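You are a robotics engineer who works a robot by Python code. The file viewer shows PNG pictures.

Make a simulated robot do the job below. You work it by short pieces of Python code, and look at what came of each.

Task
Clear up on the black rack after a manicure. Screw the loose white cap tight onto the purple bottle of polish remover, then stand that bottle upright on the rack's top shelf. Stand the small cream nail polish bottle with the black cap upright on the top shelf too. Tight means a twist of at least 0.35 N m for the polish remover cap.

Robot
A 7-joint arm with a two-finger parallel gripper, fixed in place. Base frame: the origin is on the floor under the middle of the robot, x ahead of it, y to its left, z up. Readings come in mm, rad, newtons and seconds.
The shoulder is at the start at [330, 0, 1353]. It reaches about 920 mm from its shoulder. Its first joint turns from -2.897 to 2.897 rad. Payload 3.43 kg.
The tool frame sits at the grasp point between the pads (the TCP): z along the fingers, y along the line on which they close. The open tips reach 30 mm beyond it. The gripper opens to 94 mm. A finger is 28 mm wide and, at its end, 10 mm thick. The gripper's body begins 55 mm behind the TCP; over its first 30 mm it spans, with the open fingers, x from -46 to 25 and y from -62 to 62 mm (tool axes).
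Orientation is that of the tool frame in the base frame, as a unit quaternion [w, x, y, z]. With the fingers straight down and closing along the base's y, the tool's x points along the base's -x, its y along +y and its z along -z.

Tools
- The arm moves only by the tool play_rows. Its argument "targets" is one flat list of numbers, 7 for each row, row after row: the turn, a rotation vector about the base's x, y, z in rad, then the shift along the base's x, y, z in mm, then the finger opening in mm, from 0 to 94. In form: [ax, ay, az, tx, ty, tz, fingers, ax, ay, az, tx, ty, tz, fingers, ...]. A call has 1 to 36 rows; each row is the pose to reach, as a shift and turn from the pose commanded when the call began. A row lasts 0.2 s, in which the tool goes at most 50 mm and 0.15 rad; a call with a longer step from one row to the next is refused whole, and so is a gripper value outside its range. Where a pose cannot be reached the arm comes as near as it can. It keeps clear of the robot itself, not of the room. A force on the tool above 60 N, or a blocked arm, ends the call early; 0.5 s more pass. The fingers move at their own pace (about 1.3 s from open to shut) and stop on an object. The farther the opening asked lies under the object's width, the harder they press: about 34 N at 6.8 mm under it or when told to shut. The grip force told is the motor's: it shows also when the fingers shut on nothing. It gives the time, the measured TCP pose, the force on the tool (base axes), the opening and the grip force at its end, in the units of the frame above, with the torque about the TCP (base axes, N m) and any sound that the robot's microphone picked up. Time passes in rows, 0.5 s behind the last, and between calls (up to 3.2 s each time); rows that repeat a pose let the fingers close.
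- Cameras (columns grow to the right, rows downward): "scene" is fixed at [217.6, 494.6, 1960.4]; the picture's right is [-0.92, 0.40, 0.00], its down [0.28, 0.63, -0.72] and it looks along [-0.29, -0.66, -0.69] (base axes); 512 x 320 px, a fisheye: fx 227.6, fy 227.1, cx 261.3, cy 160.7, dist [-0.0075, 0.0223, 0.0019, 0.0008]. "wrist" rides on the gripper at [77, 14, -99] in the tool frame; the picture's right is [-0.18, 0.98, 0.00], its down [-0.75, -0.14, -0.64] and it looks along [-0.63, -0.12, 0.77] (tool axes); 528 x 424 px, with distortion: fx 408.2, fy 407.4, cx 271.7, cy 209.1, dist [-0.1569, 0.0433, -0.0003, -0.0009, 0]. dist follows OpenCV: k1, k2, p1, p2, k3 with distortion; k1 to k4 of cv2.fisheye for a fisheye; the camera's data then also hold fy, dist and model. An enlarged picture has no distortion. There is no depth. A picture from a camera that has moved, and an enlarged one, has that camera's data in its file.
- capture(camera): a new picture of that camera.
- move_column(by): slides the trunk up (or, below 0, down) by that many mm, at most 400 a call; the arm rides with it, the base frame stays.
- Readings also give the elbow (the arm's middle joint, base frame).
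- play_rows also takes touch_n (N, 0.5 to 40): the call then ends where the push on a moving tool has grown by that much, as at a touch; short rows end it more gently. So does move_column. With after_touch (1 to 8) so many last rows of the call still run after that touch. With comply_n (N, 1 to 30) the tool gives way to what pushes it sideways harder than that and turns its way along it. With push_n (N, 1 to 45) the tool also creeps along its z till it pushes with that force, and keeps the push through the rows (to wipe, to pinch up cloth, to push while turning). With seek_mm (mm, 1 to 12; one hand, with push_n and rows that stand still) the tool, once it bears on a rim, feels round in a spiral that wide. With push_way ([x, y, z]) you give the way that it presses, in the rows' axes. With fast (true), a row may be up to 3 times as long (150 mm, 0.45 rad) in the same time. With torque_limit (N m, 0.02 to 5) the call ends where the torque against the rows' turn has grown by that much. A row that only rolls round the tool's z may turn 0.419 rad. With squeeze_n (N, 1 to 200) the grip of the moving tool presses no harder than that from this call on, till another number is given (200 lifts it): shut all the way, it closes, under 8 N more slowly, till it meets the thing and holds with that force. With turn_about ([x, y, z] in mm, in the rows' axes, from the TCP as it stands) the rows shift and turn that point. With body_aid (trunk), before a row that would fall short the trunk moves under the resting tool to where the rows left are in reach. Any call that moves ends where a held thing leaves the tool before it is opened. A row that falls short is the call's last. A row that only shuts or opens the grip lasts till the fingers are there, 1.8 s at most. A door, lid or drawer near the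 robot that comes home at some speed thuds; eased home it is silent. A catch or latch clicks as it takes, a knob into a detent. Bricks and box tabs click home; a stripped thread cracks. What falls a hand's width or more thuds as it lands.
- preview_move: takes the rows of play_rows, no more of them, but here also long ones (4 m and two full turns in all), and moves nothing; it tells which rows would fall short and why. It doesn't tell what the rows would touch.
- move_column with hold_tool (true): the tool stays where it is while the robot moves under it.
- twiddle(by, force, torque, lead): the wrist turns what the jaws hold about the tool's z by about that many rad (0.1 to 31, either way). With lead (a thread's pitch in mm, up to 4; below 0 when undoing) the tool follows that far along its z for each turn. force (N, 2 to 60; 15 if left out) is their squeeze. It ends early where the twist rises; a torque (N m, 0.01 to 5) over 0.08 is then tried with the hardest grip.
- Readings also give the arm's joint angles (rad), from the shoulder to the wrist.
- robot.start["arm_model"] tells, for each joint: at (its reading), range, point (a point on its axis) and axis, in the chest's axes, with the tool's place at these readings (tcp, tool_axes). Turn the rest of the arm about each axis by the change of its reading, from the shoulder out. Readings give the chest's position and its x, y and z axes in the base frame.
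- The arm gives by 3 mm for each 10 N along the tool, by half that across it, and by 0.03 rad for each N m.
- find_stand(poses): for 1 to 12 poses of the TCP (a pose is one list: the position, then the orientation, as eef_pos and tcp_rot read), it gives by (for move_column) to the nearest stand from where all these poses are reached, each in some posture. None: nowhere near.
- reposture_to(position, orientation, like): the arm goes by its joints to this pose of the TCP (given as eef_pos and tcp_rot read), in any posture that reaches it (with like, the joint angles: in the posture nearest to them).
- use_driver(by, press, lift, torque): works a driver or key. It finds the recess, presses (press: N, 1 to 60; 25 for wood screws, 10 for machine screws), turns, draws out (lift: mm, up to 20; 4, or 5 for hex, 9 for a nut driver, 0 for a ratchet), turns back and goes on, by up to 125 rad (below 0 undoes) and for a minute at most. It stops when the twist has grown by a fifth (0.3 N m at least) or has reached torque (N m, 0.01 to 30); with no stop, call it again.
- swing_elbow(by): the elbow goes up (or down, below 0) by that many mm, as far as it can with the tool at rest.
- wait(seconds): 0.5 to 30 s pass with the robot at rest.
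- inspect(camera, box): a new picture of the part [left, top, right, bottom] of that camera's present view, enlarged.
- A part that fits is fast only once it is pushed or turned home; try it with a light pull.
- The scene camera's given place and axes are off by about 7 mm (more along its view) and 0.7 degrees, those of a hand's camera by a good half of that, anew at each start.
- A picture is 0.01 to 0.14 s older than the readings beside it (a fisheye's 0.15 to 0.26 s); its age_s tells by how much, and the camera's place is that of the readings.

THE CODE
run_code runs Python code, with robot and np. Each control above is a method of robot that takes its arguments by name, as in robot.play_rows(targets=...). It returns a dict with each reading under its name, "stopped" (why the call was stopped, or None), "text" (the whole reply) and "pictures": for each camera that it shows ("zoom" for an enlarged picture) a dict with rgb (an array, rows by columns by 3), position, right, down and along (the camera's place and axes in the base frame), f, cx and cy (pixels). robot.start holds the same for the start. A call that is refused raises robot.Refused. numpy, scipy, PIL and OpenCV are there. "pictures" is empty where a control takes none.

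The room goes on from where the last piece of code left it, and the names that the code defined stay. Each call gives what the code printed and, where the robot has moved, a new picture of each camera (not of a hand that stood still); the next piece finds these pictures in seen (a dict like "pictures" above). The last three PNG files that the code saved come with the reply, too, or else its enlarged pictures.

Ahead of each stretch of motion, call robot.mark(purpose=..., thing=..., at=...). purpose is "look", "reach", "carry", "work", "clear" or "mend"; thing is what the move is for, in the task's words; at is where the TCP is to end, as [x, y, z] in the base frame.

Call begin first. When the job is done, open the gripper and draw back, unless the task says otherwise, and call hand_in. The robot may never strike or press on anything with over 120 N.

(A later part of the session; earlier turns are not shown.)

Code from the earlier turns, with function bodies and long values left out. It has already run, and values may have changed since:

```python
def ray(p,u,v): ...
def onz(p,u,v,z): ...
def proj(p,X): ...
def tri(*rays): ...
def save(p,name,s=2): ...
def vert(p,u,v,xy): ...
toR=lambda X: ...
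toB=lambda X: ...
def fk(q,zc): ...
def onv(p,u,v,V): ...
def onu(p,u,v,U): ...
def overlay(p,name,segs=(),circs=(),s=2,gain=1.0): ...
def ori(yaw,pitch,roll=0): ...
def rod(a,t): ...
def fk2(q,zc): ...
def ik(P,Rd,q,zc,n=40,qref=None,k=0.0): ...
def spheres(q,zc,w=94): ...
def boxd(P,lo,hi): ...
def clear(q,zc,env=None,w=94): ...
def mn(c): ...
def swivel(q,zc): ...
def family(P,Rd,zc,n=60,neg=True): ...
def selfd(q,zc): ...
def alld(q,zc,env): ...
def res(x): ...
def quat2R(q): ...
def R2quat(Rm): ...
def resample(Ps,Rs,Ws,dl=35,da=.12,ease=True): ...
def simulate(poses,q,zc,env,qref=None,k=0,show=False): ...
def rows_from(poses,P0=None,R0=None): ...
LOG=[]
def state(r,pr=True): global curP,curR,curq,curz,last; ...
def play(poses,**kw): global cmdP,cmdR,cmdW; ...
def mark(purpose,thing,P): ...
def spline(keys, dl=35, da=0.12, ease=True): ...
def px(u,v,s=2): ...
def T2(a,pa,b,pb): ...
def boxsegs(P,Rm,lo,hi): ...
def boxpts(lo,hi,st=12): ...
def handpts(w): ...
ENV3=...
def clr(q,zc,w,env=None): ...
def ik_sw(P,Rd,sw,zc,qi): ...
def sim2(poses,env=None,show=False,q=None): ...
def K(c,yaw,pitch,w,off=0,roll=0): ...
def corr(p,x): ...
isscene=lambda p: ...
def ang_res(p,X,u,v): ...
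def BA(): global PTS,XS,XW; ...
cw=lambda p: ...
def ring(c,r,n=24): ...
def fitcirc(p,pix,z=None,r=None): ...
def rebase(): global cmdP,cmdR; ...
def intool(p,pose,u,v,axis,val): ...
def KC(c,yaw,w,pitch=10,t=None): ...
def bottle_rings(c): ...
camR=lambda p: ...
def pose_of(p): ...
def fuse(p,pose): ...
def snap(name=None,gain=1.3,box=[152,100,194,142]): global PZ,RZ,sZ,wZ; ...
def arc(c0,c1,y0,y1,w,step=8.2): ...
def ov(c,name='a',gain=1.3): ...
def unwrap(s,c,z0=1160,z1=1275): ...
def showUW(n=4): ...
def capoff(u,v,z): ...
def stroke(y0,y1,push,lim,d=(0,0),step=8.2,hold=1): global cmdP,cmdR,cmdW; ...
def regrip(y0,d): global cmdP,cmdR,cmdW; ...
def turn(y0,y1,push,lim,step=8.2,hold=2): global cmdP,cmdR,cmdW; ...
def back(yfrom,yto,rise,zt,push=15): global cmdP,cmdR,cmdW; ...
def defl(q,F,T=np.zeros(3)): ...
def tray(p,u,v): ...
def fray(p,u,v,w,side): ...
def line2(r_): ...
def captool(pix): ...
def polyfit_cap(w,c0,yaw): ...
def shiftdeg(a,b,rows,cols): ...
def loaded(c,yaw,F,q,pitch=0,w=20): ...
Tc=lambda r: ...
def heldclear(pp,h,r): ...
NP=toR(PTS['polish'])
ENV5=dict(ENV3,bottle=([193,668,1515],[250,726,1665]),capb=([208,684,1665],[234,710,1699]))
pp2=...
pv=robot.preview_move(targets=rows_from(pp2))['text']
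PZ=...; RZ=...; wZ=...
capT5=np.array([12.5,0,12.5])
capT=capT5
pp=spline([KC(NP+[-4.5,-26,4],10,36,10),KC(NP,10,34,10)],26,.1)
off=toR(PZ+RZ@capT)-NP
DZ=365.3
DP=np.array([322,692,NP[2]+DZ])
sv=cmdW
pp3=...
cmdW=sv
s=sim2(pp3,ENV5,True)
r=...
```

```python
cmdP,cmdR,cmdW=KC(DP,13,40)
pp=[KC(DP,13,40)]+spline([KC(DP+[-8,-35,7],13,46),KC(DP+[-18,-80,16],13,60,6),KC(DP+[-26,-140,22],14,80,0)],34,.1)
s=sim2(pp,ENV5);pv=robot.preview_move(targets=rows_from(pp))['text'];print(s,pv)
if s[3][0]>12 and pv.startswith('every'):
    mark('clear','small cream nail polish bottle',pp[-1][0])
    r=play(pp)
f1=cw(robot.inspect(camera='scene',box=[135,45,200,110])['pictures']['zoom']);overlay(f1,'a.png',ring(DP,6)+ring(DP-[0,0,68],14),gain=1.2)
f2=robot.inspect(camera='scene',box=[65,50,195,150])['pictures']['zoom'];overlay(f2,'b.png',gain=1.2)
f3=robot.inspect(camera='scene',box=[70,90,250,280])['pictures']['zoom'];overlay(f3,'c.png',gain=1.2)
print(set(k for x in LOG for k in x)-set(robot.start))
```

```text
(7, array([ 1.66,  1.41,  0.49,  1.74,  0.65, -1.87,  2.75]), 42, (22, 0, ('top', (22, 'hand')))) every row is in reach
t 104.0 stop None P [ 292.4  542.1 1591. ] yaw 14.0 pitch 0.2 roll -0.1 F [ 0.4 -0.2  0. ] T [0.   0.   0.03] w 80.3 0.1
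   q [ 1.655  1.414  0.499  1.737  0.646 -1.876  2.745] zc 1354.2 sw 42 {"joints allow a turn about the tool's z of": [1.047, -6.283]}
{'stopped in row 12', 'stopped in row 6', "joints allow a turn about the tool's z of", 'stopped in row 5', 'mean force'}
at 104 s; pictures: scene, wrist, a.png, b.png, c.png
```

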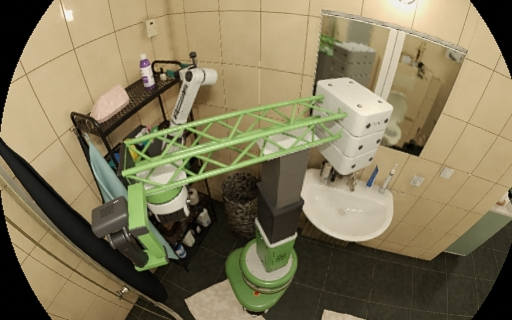

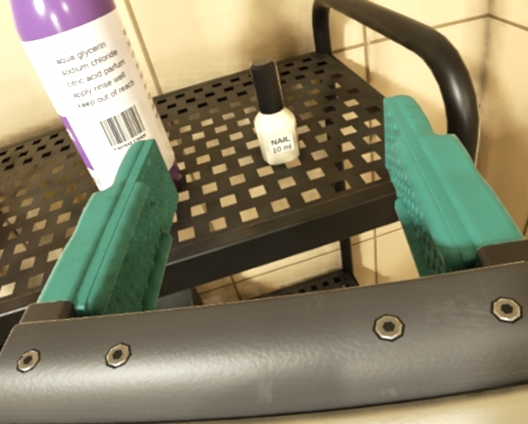

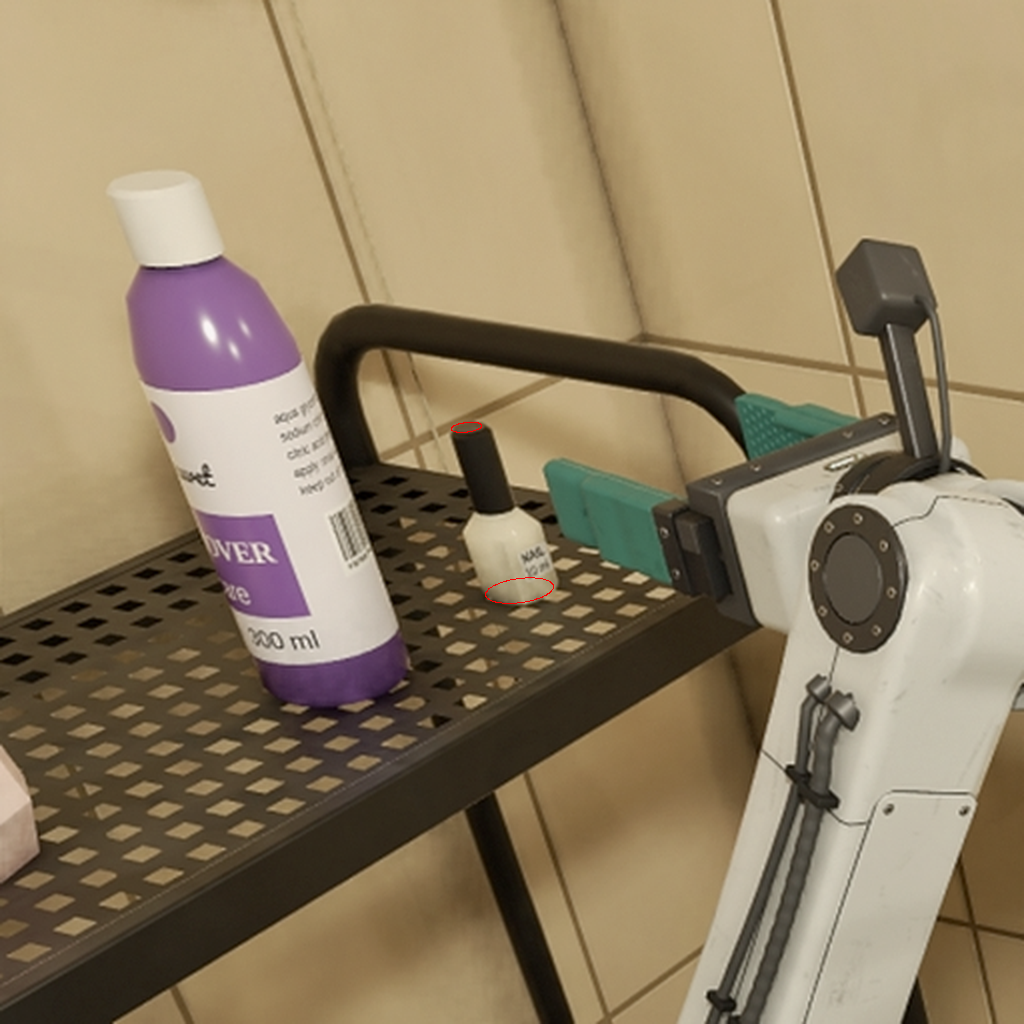

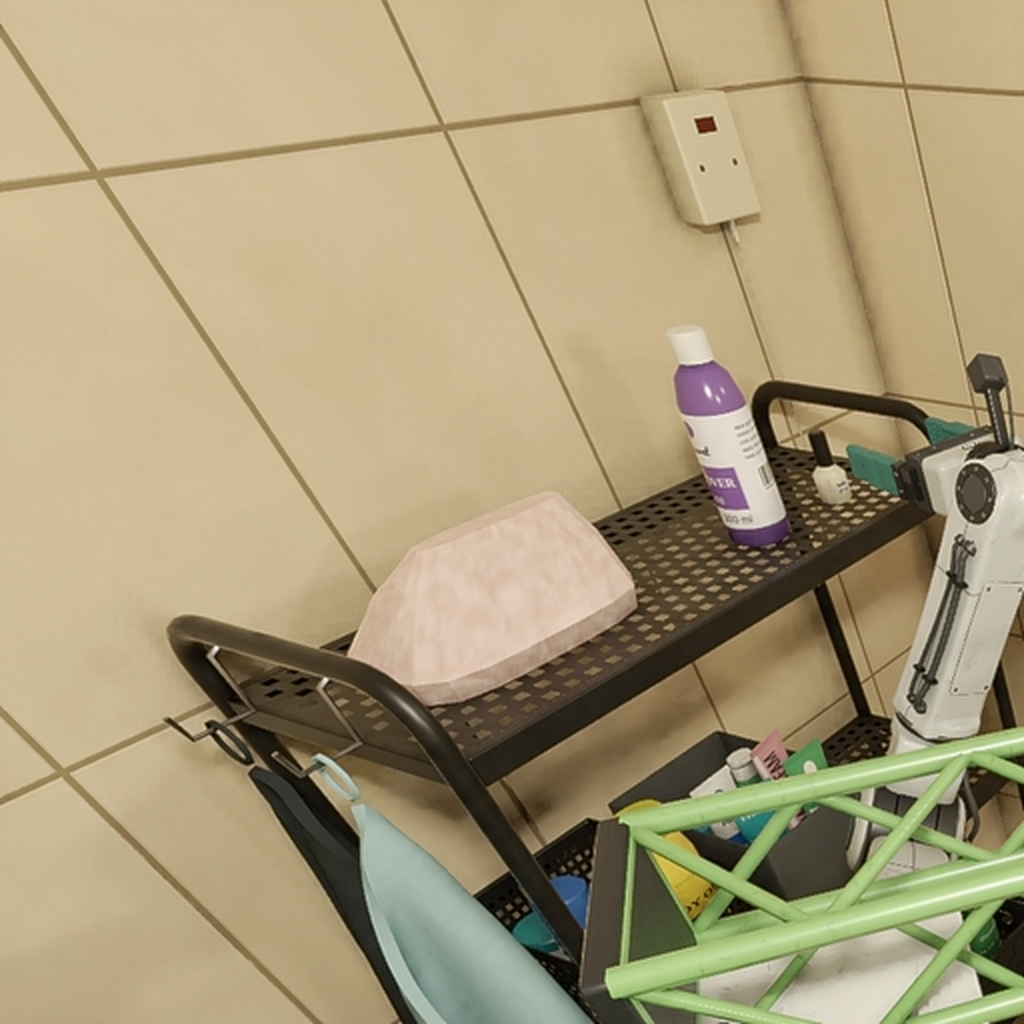

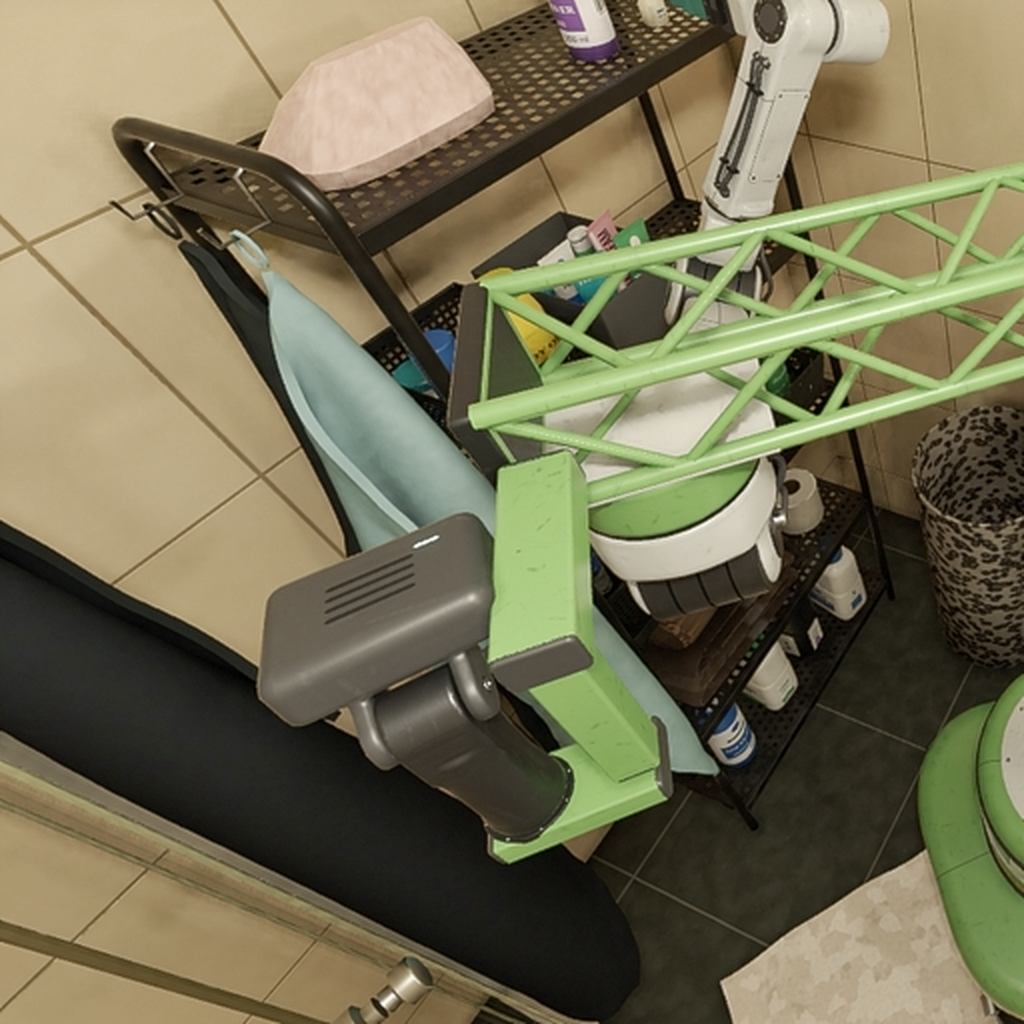

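Request:
hand_in()

```text
Handed in.
```

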